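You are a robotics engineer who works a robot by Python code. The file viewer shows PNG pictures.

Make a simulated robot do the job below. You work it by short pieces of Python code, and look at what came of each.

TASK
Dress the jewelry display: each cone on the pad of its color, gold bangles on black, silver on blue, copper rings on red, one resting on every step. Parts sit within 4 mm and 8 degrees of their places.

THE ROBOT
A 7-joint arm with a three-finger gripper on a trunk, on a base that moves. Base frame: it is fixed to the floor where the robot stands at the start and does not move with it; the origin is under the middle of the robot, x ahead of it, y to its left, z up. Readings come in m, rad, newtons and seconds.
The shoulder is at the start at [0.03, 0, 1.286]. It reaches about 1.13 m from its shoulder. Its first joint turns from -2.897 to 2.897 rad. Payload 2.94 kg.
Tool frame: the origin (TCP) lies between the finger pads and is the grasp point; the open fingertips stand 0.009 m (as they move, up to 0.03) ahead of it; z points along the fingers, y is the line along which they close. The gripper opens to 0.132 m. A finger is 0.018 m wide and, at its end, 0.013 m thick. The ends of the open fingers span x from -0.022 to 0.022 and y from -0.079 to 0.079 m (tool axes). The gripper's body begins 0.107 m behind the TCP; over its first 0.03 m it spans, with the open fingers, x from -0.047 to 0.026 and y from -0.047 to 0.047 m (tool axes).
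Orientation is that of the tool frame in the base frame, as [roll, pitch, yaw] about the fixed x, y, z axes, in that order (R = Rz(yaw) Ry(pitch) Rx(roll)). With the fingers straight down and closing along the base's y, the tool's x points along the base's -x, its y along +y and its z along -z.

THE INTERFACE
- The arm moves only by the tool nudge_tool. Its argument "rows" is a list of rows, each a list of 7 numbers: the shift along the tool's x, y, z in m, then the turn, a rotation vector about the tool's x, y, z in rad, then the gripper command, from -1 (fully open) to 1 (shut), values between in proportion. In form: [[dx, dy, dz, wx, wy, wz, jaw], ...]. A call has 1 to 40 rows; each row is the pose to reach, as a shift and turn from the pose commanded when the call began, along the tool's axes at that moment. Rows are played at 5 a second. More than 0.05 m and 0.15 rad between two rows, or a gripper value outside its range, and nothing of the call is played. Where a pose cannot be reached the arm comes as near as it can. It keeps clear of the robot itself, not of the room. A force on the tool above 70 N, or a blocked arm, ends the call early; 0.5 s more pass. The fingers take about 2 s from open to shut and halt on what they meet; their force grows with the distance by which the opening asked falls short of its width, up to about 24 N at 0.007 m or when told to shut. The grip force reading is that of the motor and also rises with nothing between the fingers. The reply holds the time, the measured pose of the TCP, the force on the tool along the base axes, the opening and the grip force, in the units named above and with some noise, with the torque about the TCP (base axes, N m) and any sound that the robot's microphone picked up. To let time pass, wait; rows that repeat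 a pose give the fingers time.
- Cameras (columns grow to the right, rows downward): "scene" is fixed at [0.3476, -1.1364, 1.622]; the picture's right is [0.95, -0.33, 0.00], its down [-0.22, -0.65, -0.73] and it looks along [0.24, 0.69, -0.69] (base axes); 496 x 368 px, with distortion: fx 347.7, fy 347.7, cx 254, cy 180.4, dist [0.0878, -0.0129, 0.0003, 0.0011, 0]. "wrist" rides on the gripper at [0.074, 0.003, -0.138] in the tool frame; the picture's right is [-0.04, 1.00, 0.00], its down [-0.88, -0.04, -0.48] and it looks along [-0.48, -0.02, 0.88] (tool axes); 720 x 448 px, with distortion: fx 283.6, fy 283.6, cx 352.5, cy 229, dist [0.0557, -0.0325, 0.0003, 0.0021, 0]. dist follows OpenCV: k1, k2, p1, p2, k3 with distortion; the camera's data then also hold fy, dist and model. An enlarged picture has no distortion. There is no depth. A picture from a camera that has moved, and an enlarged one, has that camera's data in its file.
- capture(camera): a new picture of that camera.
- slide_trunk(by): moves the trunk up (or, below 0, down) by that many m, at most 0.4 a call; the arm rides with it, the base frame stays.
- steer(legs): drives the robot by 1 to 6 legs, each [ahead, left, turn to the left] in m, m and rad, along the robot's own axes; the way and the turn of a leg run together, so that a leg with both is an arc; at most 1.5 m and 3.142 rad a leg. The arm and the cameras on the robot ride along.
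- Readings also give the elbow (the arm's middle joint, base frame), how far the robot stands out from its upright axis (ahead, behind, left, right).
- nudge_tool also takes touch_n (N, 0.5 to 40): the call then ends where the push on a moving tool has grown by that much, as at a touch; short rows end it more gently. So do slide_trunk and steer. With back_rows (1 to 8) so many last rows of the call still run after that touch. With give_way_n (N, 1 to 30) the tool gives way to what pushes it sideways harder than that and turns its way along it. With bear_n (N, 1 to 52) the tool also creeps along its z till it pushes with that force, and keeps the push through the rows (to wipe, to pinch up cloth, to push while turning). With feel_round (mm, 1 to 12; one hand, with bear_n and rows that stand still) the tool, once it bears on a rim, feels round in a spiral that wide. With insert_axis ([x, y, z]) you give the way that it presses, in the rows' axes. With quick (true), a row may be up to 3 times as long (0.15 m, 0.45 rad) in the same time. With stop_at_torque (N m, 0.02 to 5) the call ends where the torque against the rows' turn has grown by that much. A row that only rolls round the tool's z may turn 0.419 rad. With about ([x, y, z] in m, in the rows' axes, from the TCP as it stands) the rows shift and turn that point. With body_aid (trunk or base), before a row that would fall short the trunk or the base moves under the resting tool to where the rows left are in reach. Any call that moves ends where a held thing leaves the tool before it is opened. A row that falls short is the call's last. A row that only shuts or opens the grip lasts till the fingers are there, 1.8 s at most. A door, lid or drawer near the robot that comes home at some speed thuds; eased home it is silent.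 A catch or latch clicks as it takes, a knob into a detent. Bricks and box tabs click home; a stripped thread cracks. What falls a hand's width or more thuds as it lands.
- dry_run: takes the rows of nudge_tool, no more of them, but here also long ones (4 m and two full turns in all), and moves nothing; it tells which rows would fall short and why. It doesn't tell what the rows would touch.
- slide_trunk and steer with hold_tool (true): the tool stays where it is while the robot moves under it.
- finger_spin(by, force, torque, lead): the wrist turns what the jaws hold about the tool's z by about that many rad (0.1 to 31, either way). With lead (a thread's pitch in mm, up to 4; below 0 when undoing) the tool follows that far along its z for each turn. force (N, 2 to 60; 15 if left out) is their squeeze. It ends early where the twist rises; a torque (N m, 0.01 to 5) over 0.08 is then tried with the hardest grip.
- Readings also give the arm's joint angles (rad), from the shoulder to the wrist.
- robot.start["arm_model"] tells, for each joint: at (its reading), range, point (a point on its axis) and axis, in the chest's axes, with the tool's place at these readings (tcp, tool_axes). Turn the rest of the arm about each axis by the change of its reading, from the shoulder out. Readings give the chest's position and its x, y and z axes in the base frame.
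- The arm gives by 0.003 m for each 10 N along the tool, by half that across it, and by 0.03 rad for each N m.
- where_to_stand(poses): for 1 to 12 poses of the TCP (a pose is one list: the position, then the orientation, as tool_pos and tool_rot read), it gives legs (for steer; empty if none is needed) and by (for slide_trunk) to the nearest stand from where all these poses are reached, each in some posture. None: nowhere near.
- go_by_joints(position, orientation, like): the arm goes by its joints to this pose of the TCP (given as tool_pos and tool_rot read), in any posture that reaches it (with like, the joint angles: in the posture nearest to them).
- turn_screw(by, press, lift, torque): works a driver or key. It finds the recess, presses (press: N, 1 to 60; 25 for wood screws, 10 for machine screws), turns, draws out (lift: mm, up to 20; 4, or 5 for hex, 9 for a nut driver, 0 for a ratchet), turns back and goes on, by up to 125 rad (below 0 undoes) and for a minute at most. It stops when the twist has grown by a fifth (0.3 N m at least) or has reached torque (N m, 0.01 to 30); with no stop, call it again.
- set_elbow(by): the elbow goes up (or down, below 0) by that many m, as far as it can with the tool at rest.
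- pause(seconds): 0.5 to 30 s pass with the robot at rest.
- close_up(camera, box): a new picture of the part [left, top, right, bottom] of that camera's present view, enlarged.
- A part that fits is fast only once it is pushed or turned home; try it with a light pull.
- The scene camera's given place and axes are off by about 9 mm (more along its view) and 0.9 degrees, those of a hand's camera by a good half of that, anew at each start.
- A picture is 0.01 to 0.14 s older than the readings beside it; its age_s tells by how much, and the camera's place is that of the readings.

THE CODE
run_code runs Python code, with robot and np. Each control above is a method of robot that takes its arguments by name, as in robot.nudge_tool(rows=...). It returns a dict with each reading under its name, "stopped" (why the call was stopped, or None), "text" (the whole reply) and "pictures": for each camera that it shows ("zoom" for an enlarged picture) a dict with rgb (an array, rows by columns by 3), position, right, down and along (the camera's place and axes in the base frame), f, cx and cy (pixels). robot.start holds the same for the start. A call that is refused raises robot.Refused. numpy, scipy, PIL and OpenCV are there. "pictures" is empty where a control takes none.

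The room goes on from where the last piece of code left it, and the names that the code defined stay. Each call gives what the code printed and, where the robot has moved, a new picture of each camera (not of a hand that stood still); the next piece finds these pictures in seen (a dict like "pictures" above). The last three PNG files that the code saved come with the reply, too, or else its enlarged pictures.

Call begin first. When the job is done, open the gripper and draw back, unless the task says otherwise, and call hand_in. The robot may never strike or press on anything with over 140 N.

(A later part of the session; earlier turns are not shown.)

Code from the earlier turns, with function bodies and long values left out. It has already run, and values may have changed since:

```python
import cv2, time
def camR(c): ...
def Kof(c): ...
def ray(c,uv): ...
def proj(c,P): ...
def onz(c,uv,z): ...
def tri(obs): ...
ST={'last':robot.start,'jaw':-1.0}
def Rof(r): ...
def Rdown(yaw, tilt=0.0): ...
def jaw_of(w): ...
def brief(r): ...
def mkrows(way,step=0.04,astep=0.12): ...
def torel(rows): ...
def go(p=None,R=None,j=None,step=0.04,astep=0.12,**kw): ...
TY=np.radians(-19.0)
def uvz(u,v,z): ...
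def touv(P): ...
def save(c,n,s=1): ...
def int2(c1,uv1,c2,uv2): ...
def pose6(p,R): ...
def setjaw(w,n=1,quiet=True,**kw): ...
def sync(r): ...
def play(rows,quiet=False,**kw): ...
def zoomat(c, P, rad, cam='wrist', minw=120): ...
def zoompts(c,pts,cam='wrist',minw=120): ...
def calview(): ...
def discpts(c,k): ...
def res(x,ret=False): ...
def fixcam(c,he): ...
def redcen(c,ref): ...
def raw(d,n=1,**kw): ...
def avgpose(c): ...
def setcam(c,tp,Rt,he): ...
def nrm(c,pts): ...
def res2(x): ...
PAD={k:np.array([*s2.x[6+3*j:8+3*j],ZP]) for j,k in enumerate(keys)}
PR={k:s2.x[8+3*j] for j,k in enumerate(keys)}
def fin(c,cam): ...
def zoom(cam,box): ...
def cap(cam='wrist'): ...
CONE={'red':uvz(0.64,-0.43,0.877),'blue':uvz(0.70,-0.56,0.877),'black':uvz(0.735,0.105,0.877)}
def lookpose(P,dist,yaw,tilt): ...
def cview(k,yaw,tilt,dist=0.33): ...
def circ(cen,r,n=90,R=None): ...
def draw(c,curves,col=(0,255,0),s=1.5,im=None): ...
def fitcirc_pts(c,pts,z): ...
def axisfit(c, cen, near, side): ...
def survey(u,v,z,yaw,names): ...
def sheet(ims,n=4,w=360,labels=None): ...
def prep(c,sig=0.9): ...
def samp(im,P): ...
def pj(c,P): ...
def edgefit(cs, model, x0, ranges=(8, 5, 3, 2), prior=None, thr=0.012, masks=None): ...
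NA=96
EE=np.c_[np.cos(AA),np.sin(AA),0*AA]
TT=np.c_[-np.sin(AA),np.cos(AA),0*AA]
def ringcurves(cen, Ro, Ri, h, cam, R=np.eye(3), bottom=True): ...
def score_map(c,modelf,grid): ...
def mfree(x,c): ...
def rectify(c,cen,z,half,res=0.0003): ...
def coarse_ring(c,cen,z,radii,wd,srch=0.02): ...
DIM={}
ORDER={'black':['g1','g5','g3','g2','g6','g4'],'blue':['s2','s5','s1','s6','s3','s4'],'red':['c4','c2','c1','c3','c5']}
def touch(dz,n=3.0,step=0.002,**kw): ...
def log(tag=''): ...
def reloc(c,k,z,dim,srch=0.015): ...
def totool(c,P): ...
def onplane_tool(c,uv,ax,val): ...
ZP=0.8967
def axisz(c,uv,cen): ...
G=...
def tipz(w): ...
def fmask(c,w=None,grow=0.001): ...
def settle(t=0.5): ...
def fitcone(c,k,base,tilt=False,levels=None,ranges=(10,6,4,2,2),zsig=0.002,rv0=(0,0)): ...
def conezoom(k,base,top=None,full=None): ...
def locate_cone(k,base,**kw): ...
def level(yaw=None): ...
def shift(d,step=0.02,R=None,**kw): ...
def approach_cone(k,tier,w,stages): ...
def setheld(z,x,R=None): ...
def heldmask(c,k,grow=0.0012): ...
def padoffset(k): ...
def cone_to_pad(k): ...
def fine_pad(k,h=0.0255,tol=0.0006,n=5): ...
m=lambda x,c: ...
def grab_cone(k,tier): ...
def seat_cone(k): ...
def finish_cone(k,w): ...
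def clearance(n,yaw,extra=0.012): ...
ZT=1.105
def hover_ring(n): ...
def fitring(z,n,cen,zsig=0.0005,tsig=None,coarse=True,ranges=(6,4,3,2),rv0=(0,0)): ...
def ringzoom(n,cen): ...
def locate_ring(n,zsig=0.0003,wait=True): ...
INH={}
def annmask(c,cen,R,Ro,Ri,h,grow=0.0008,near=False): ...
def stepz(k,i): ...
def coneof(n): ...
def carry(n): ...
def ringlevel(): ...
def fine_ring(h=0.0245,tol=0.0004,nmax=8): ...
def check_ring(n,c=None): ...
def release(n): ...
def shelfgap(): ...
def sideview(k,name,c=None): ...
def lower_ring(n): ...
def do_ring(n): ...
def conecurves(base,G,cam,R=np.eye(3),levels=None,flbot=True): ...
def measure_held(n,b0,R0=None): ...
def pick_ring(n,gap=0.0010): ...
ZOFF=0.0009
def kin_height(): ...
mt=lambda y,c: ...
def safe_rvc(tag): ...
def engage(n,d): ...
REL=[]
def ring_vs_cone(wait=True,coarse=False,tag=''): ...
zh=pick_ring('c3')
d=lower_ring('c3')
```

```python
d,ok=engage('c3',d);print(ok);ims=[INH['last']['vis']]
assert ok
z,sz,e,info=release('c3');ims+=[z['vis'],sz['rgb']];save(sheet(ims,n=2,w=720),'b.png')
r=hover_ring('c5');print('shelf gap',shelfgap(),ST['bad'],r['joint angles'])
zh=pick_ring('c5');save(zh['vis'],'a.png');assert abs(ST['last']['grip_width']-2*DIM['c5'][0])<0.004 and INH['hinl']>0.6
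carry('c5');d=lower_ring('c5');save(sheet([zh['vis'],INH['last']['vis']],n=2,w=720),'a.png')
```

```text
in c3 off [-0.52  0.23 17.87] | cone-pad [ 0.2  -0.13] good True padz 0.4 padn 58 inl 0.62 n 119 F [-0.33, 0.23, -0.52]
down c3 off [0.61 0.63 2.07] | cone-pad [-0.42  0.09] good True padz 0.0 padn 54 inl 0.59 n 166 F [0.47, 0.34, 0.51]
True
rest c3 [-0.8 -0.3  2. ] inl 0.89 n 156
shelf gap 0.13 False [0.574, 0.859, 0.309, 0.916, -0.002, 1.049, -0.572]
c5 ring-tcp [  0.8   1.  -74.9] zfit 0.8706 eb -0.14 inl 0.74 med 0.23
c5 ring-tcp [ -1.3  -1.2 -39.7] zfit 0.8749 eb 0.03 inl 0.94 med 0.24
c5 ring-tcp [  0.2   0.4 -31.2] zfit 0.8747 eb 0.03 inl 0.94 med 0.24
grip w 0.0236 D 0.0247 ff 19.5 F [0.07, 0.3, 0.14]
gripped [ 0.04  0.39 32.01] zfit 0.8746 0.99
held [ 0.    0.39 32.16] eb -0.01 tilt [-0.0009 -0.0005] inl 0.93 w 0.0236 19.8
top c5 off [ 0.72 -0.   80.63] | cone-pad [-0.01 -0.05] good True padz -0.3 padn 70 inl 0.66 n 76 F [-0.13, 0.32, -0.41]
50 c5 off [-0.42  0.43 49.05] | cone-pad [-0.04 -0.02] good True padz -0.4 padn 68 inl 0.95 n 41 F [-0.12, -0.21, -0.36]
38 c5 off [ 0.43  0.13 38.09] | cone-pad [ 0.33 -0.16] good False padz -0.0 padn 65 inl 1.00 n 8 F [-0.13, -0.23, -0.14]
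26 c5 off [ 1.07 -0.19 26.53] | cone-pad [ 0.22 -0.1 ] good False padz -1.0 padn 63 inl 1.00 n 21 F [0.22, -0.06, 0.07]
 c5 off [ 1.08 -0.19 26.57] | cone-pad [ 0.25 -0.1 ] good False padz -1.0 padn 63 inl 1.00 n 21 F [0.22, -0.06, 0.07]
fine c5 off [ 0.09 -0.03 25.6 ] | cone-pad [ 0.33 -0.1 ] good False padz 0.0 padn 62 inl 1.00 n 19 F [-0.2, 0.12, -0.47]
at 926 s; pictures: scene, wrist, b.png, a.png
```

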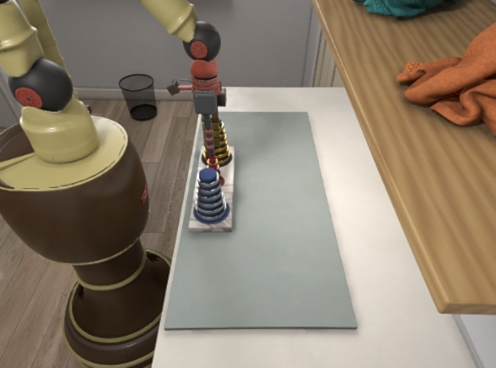

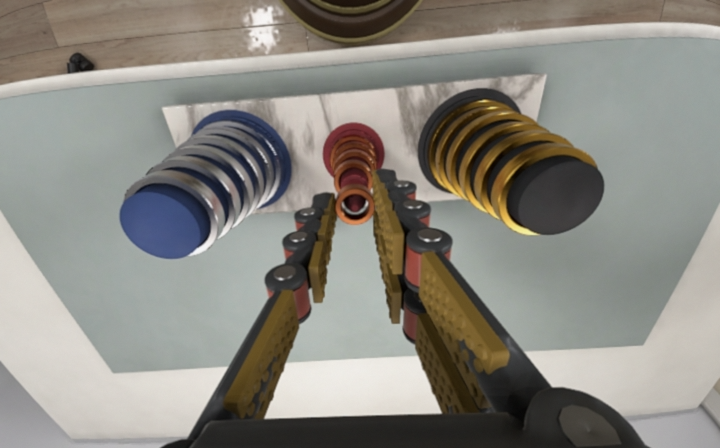

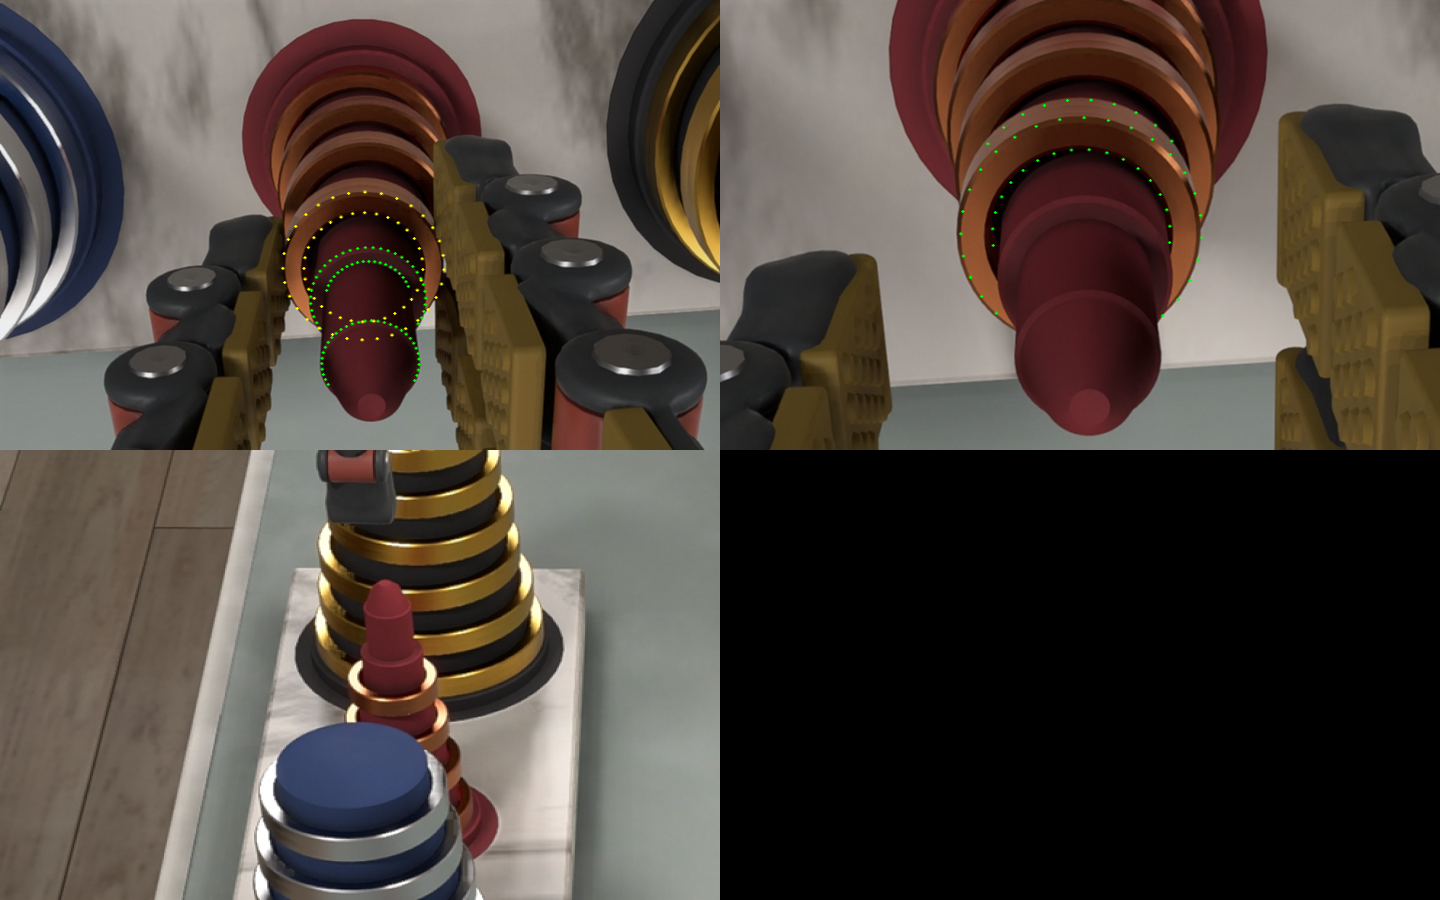

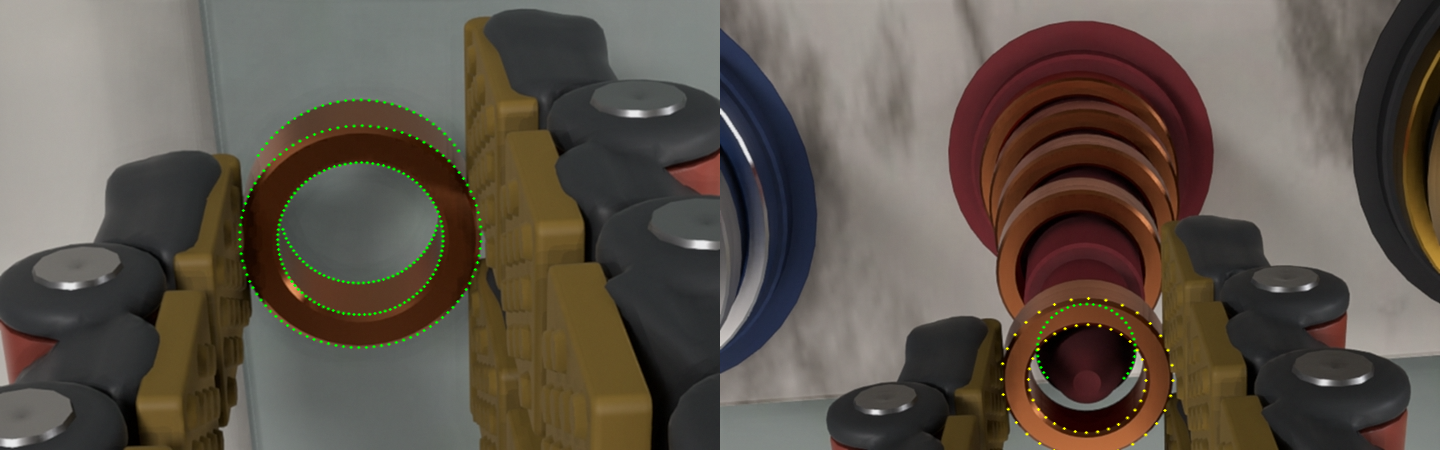

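```python
s0=cap('scene');cen=CONE['red']+[0,0,0.11];sz=zoompts(s0,[cen+[0,0,0.03],cen-[0,0,0.03]],'scene')
# find the scene camera's picture offset from the red cone's own steps, then draw where the ring should be
mm=lambda x,c:conecurves(np.r_[x,ZP+0.001],G['red'],c['position'],np.eye(3),[4])
q=pj(sz,np.array([CONE['red']+[0,0,stepz('red',4)]]));print(q,sz['f'])
im=sz['rgb'];save(im,'a.png',2.5)
c=cap();zt=zoompts(c,circ(ST['p']+ST['R']@INH['b']+[0,0,0.004],0.016,12));save(zt,'b.png',1.5)
```

```text
[[252.8128 211.7825]] 2073.6
at 926 s; pictures: a.png, b.png
```

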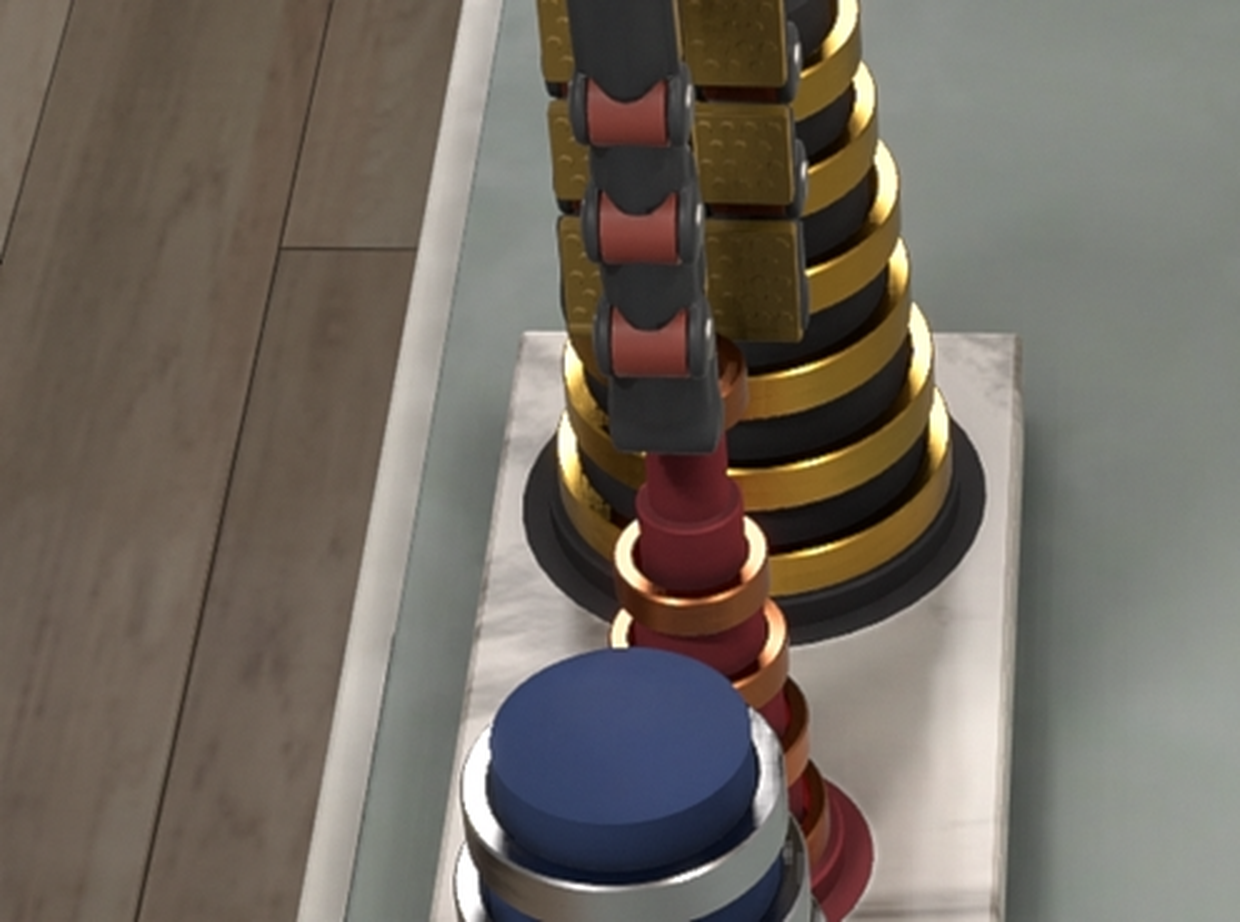

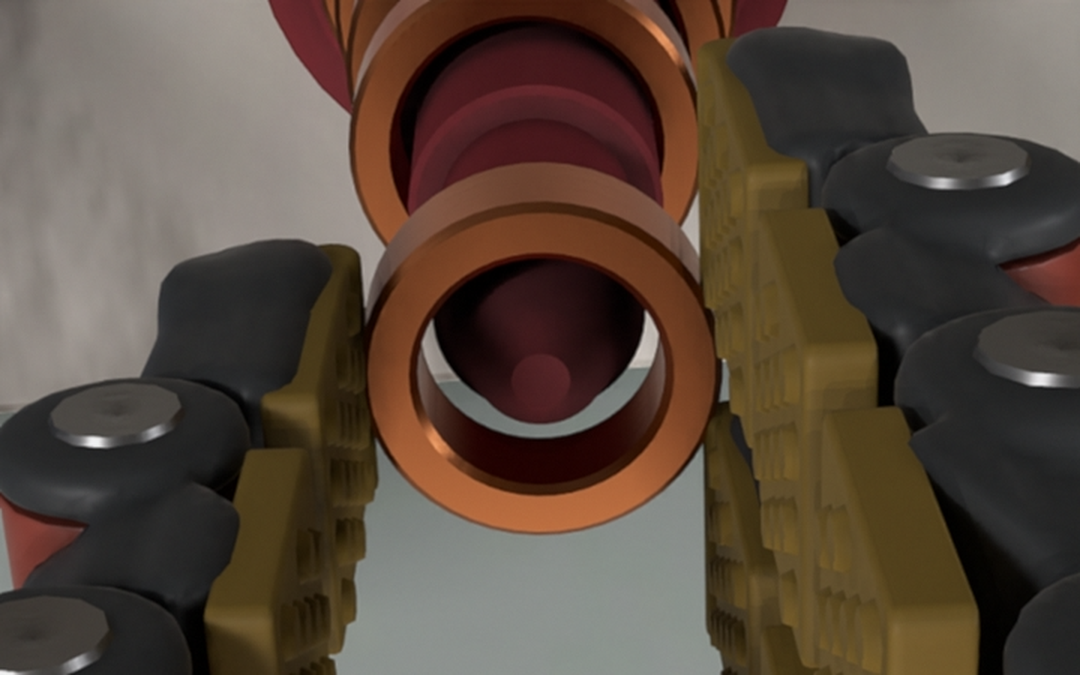

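```python
d,ok=engage('c5',d);print(ok);ims=[INH['last']['vis']]
save(ims[0],'a.png')
if ok:
    z,sz,e,info=release('c5');ims+=[z['vis'],sz['rgb']];save(sheet(ims,n=2,w=720),'a.png')
```

```text
in c5 off [-0.5   0.65 17.81] | cone-pad [-0.01 -0.31] good False padz -0.2 padn 62 inl 1.00 n 8 F [-0.26, -0.19, -0.42]
t 930.8 pos [0.4716, -0.3867, 1.0264] rot [3.141, 0.0, 2.808] F [-0.8, 0.2, 1.1] T [-0.01, 0.0, 0.02] w 0.0236 ff 20.1 stop stopped in row 9: the force on the tool changed by as much as was asked; the commanded pose now lies on the row's line, as far along as the tool got
down c5 off [0.03 0.2  2.37] | cone-pad [-0.07  0.05] good True padz -0.1 padn 60 inl 0.63 n 67 F [-0.59, -0.11, 1.7]
True
rest c5 [-2.8 -0.2  9.5] inl 0.55 n 138
at 935 s; pictures: scene, wrist, a.png
```

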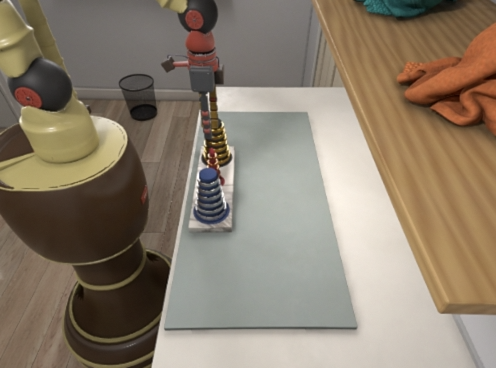

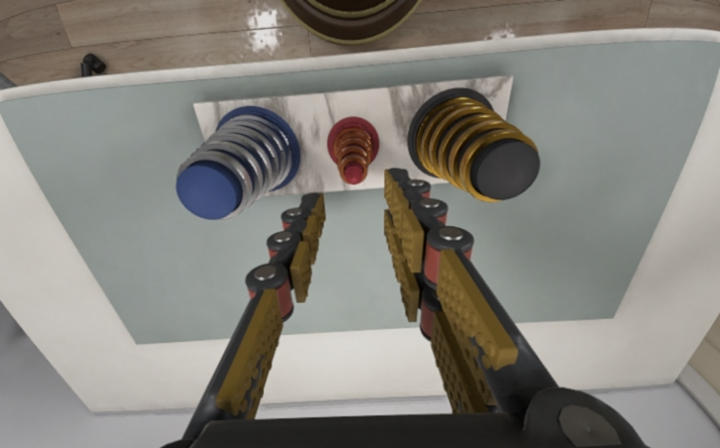

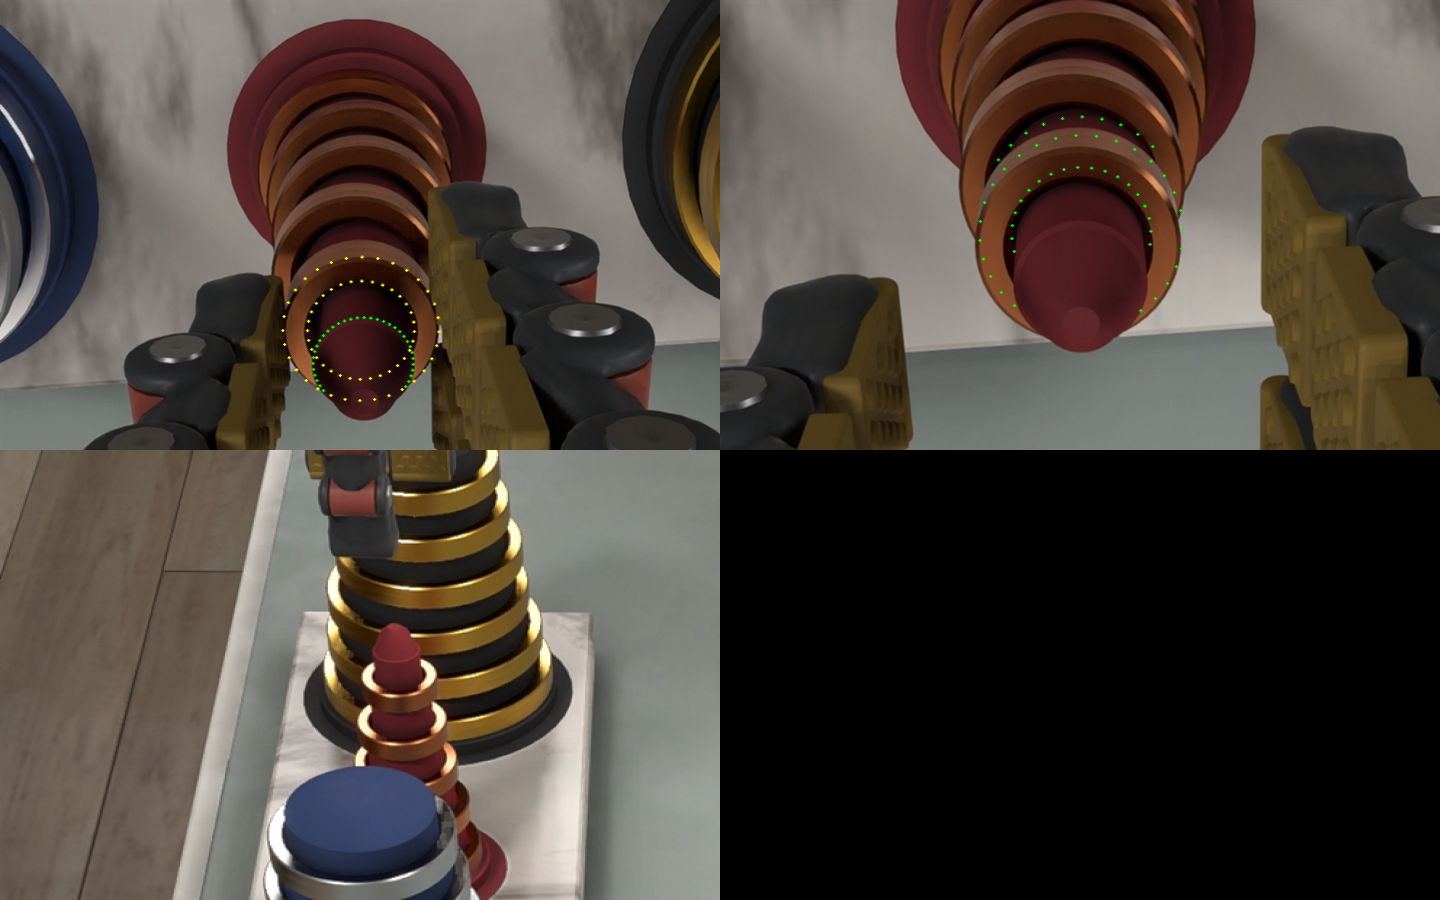

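```python
def inspect_cone(k,c):
    B=CONE[k];N=int(G[k][5])
    z=zoompts(c,np.vstack([circ(B,PR[k]+0.004,16),circ(B+[0,0,stepz(k,N)+0.016],0.02,16)]));z['mask']=fmask(z)
    def occl(P,cam,base):
        v=np.ones(len(P),bool);d=cam-P;Q=P-base
        solids=[(G[k][2]-j*G[k][3],stepz(k,j),stepz(k,j+1)) for j in range(N)]+[(DIM[n][0],stepz(k,j),stepz(k,j)+DIM[n][2]) for j,n in enumerate(ORDER[k])]+[(G[k][0],0,G[k][1])]
        for r,z0,z1 in solids:
            t0=np.maximum((z0-Q[:,2])/d[:,2],0);t1=(z1-Q[:,2])/d[:,2]
            ts=np.clip(-(Q[:,:2]*d[:,:2]).sum(1)/(d[:,:2]**2).sum(1),t0,np.maximum(t0,t1))
            v&=(t1<1e-4)|(np.linalg.norm(Q[:,:2]+d[:,:2]*ts[:,None],axis=1)>r-0.0001)
        return v
    def ringm(base,j,off,c,R=np.eye(3)):
        n=ORDER[k][j];P,T,v=ringcurves(base+[0,0,stepz(k,j)]+off,*DIM[n],c['position'],R)
        P0,_,_=ringcurves(base+[0,0,stepz(k,j)],*DIM[n],c['position']);v[NA:2*NA]=False;v[3*NA:]=False
        return P,T,v&occl(P0,c['position'],base)
    def basem(x,c):
        P=np.vstack([x+EE*PR[k]-[0,0,ZOFF],x+EE*G[k][0]+[0,0,G[k][1]],x+EE*(G[k][2]-(N-1)*G[k][3])+[0,0,stepz(k,N)]]);v=occl(P,c['position'],x)
        dv=c['position']-x;v[2*NA:]&=(EE@dv>0);return P,np.vstack([TT]*3),v
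    x,info=edgefit([z],basem,B+[0,0,ZOFF],ranges=(8,5,3,2),prior=lambda y:np.array([(y[2]-ZP-ZOFF)/0.001]));print(k,'cone vs pad (mm)',(touv(x-B)*1000).round(1),'inl %.2f'%info['inl'])
    P,T,v=basem(x,z);im=draw(z,[P[v][::2]],(0,255,255),1.5)
    for j,n in enumerate(ORDER[k]):
        m=lambda y,c:ringm(x,j,y,c)
        y,info=edgefit([z],m,np.zeros(3),ranges=(5,3,2),prior=lambda y:y[:2]/0.0004)
        print('  ',n,'off (mm)',(touv(y)*1000).round(1),'inl %.2f'%info['inl'])
        P,T,v=ringm(x,j,np.zeros(3),z);im=draw(z,[P[v][::3]],(0,255,0),1.5,im)
    return im
yw=np.radians(150);dv=np.array([np.cos(yw),np.sin(yw)])
go(uvz(0.69,-0.28,ZT),Rdown(TY+yw/2),-1,step=0.03,quiet=True);go(None,Rdown(TY+yw),quiet=True)
for k,f in (('red','a.png'),('black','b.png'),('blue','c.png')):
    p=touv(CONE[k])[:2]-0.14*dv
    go(uvz(p[0],p[1],1.09),Rdown(TY+yw),step=0.025,quiet=True);go(uvz(p[0],p[1],1.055),step=0.02,quiet=True);settle()
    print(ST['bad'],ST['last']['joint angles'],shelfgap())
    save(inspect_cone(k,cap()),f)
    go(uvz(p[0],p[1],1.09),step=0.02,quiet=True)
```

```text
False [0.171, 0.098, 0.531, 1.667, 0.005, 0.845, -2.789] 0.13
red cone vs pad (mm) [-0.8  0.4  0.7] inl 0.91
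   c4 off (mm) [ 0.1 -0.4  1. ] inl 0.84
   c2 off (mm) [-0.3  0.7  0.7] inl 0.72
   c1 off (mm) [-0.1  0.2  1.9] inl 0.86
   c3 off (mm) [ 0.3 -1.2  2. ] inl 0.94
   c5 off (mm) [ 0.8 -0.6  2. ] inl 0.96
False [-0.058, 0.075, 0.539, 1.693, -0.003, 0.833, -2.564] 0.132
black cone vs pad (mm) [-0.2  0.7  0.5] inl 0.93
   g1 off (mm) [0.5 0.  2.6] inl 0.61
   g5 off (mm) [-0.7 -0.1  0.6] inl 0.60
   g3 off (mm) [-1.3 -0.6 -0. ] inl 0.76
   g2 off (mm) [0.3 0.1 0.1] inl 0.82
   g6 off (mm) [0.1 0.  1. ] inl 0.84
   g4 off (mm) [ 0.9 -0.8  1.4] inl 0.93
False [0.367, 0.176, 0.508, 1.578, 0.003, 0.88, -2.985] 0.125
blue cone vs pad (mm) [-0.5  0.5  0.9] inl 0.87
   s2 off (mm) [0.  0.  2.1] inl 0.69
   s5 off (mm) [-0.9  0.3  0.5] inl 0.71
   s1 off (mm) [-0.1 -0.7  1.4] inl 0.78
   s6 off (mm) [0.  0.1 1.6] inl 0.80
   s3 off (mm) [-0.   0.2  1.9] inl 0.90
   s4 off (mm) [0.7 0.2 2.3] inl 0.98
at 952 s; pictures: scene, wrist, a.png, b.png, c.png
```

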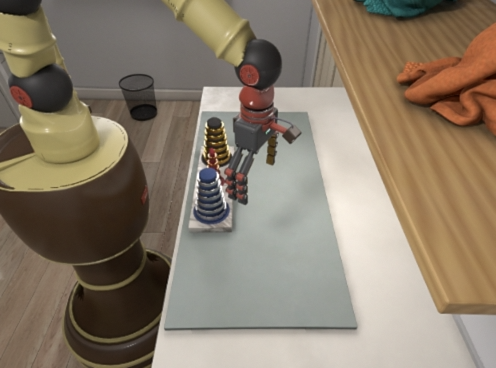

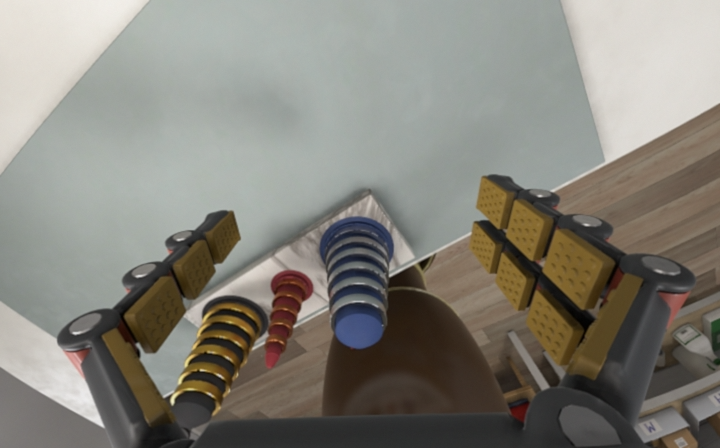

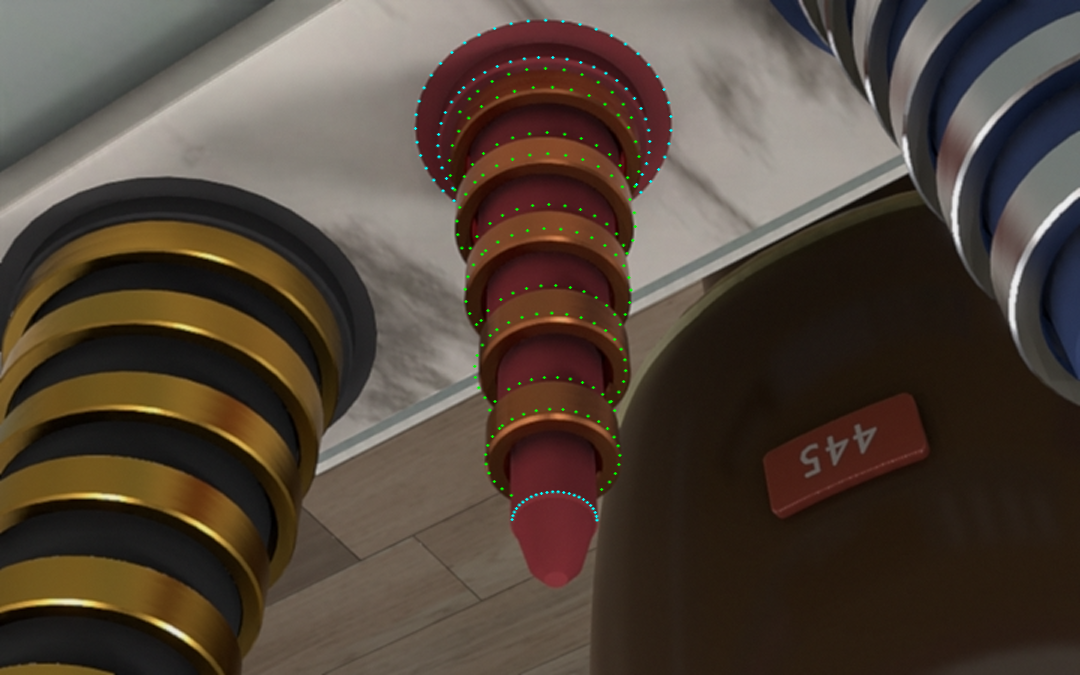

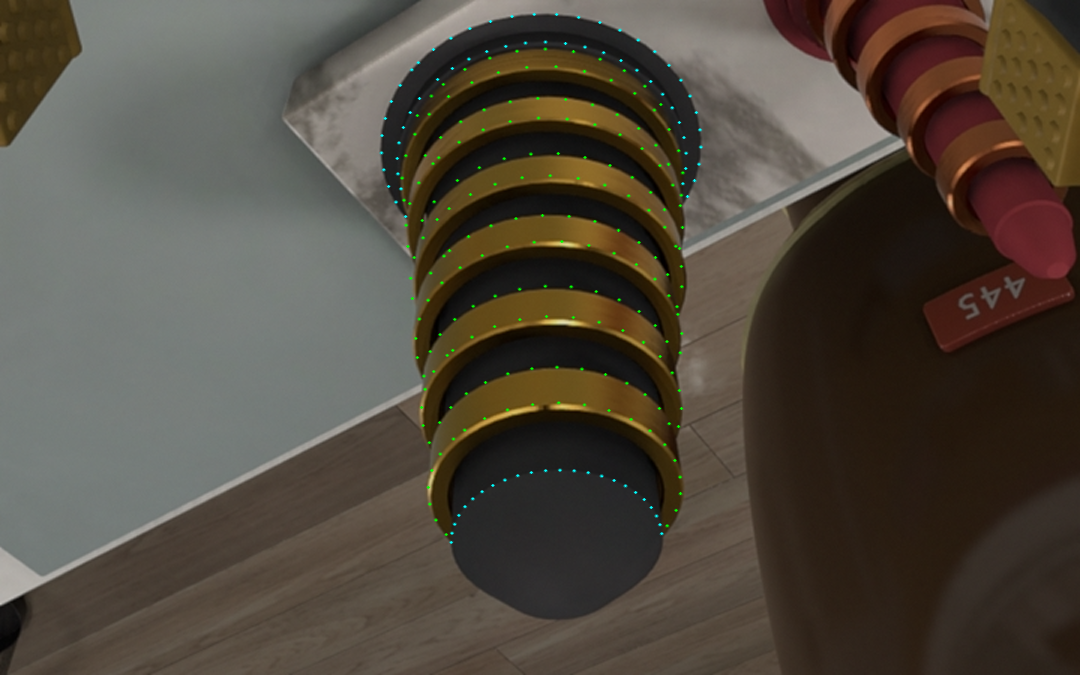

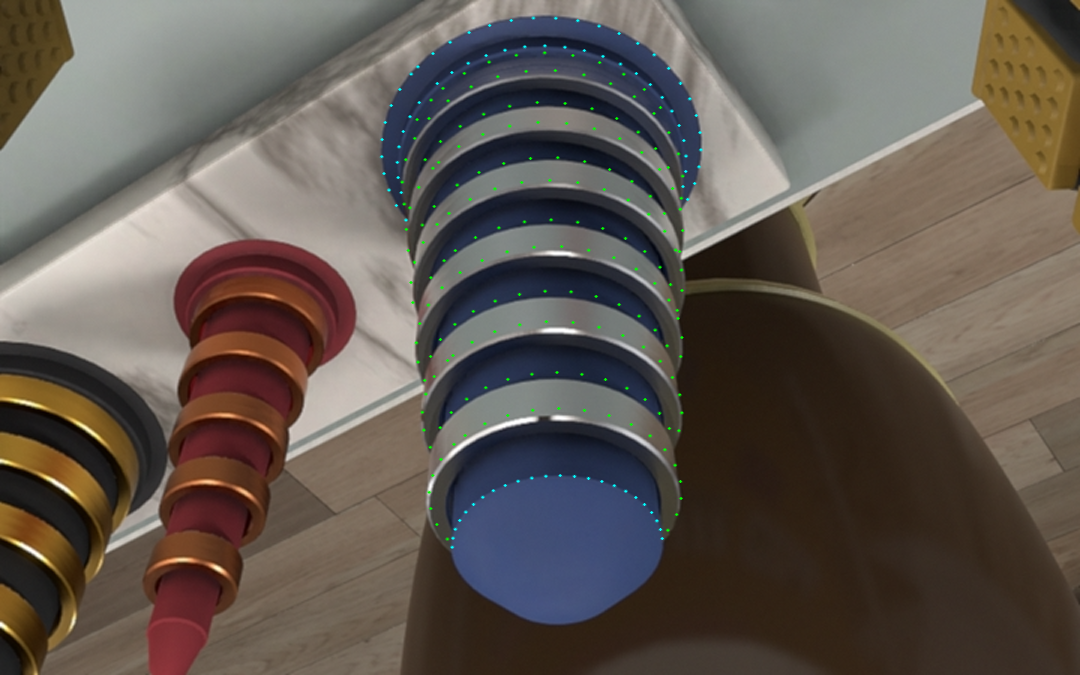

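```python
go(uvz(0.66,-0.40,1.12),Rdown(TY+yw/2),-1,step=0.03,quiet=True)
r=go(uvz(0.56,-0.3,1.2),Rdown(TY),-1,step=0.03,quiet=True)
r=go(uvz(0.50,-0.2,1.22),Rdown(TY),-1,step=0.03)
r=robot.pause(seconds=3);sync(r);print(r['text'])
s0=cap('scene');save(zoom('scene',[160,105,285,240]),'a.png',2)
c=cap();save(zoompts(c,np.vstack([circ(CONE['blue'],0.07,12),circ(CONE['black'],0.07,12),circ(CONE['blue']+[0,0,0.15],0.04,12),circ(CONE['black']+[0,0,0.15],0.04,12)])),'b.png',1.5)
```

```text
t 959.9 pos [0.4075, -0.3482, 1.219] rot [-3.139, 0.001, 2.814] F [-0.6, 0.0, 0.5] T [-0.02, 0.0, -0.03] w 0.1315 ff 0.1 stop None
t: 962.9
tool_pos: [0.4075, -0.3482, 1.2189]
tool_rot: [-3.139, 0.001, 2.814]
ft_force: [0.5, 0.4, 0.1]
mean force: [0.01, 0.09, -0.14]
wrist_torque: [0.02, 0.0, 0.0]
grip_width: 0.1315
finger_force: 0.1
joint angles: [0.01, -0.457, 0.401, 2.039, -0.003, 1.155, -0.014]
elbow: [0.0334, -0.2135, 1.618]
trunk travel left (down, up): [-0.254, 0.286]
robot x, y, heading: [0.0687, -0.2279, -0.334]
stands out: [0.405, 0.293, 0.27, 0.27]
chest position: [0.0714, -0.2293, 1.1889]
chest axes: [[0.945, -0.3271, -0.0017], [0.3271, 0.945, -0.0009], [0.0019, 0.0003, 1.0]]
at 963 s; pictures: scene, wrist, a.png, b.png
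```

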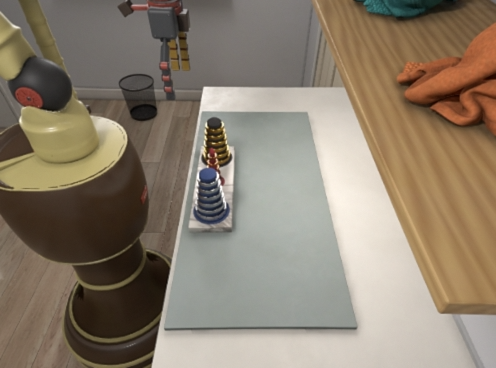

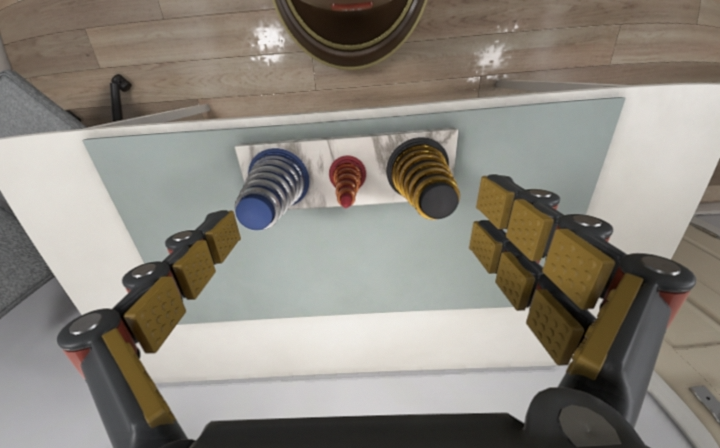

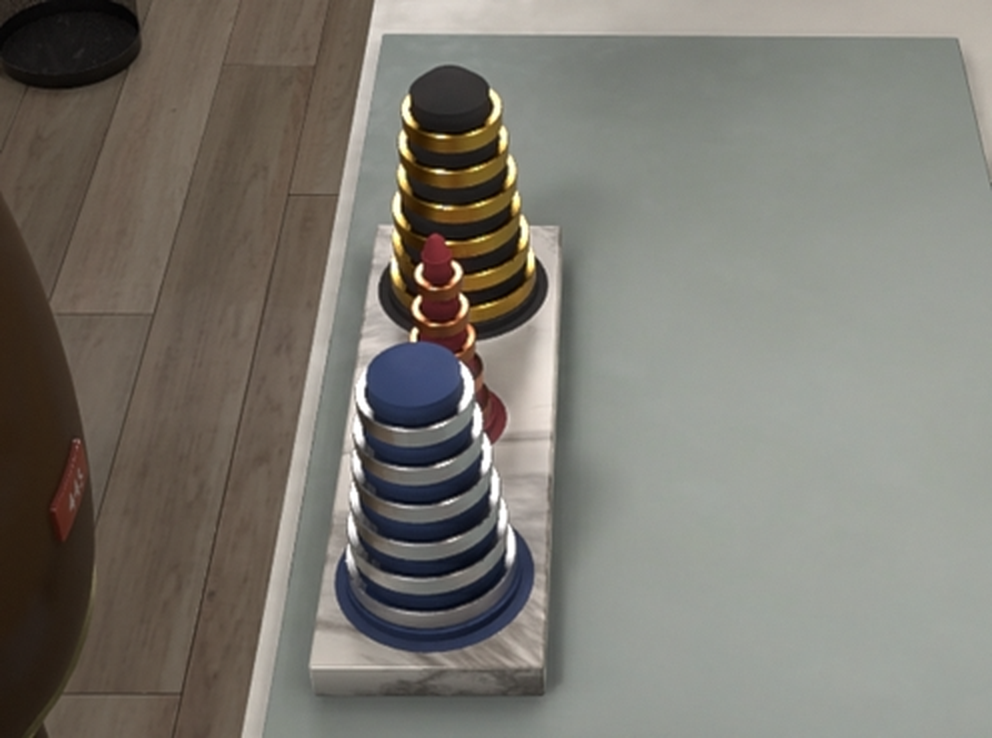

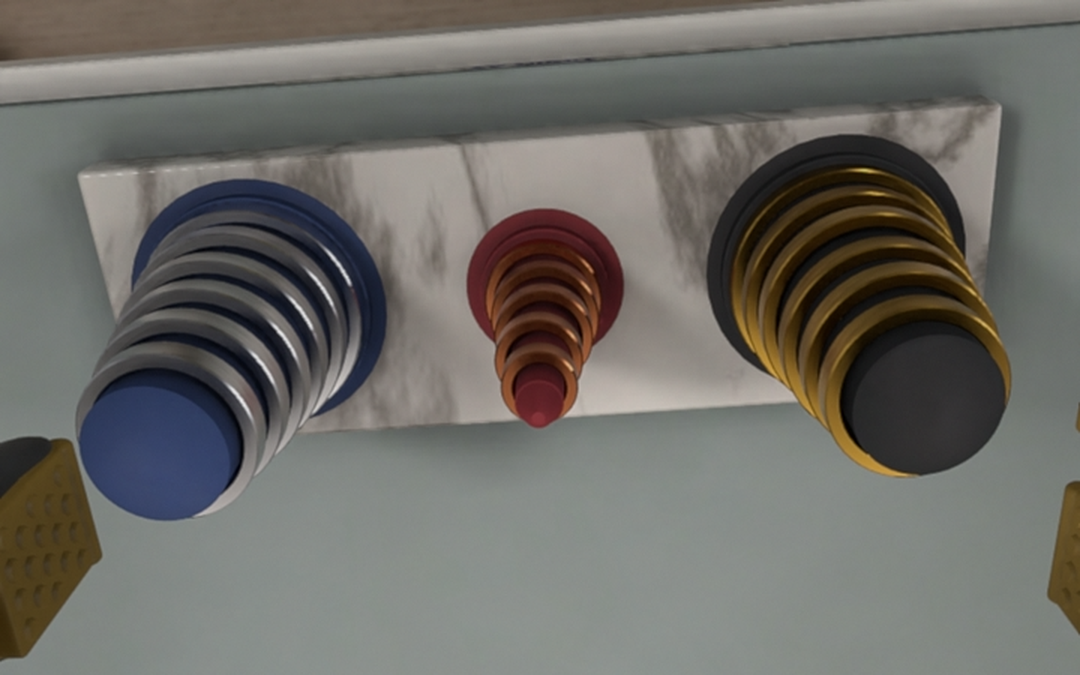

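Request:
hand_in()

```text
Handed in.
```

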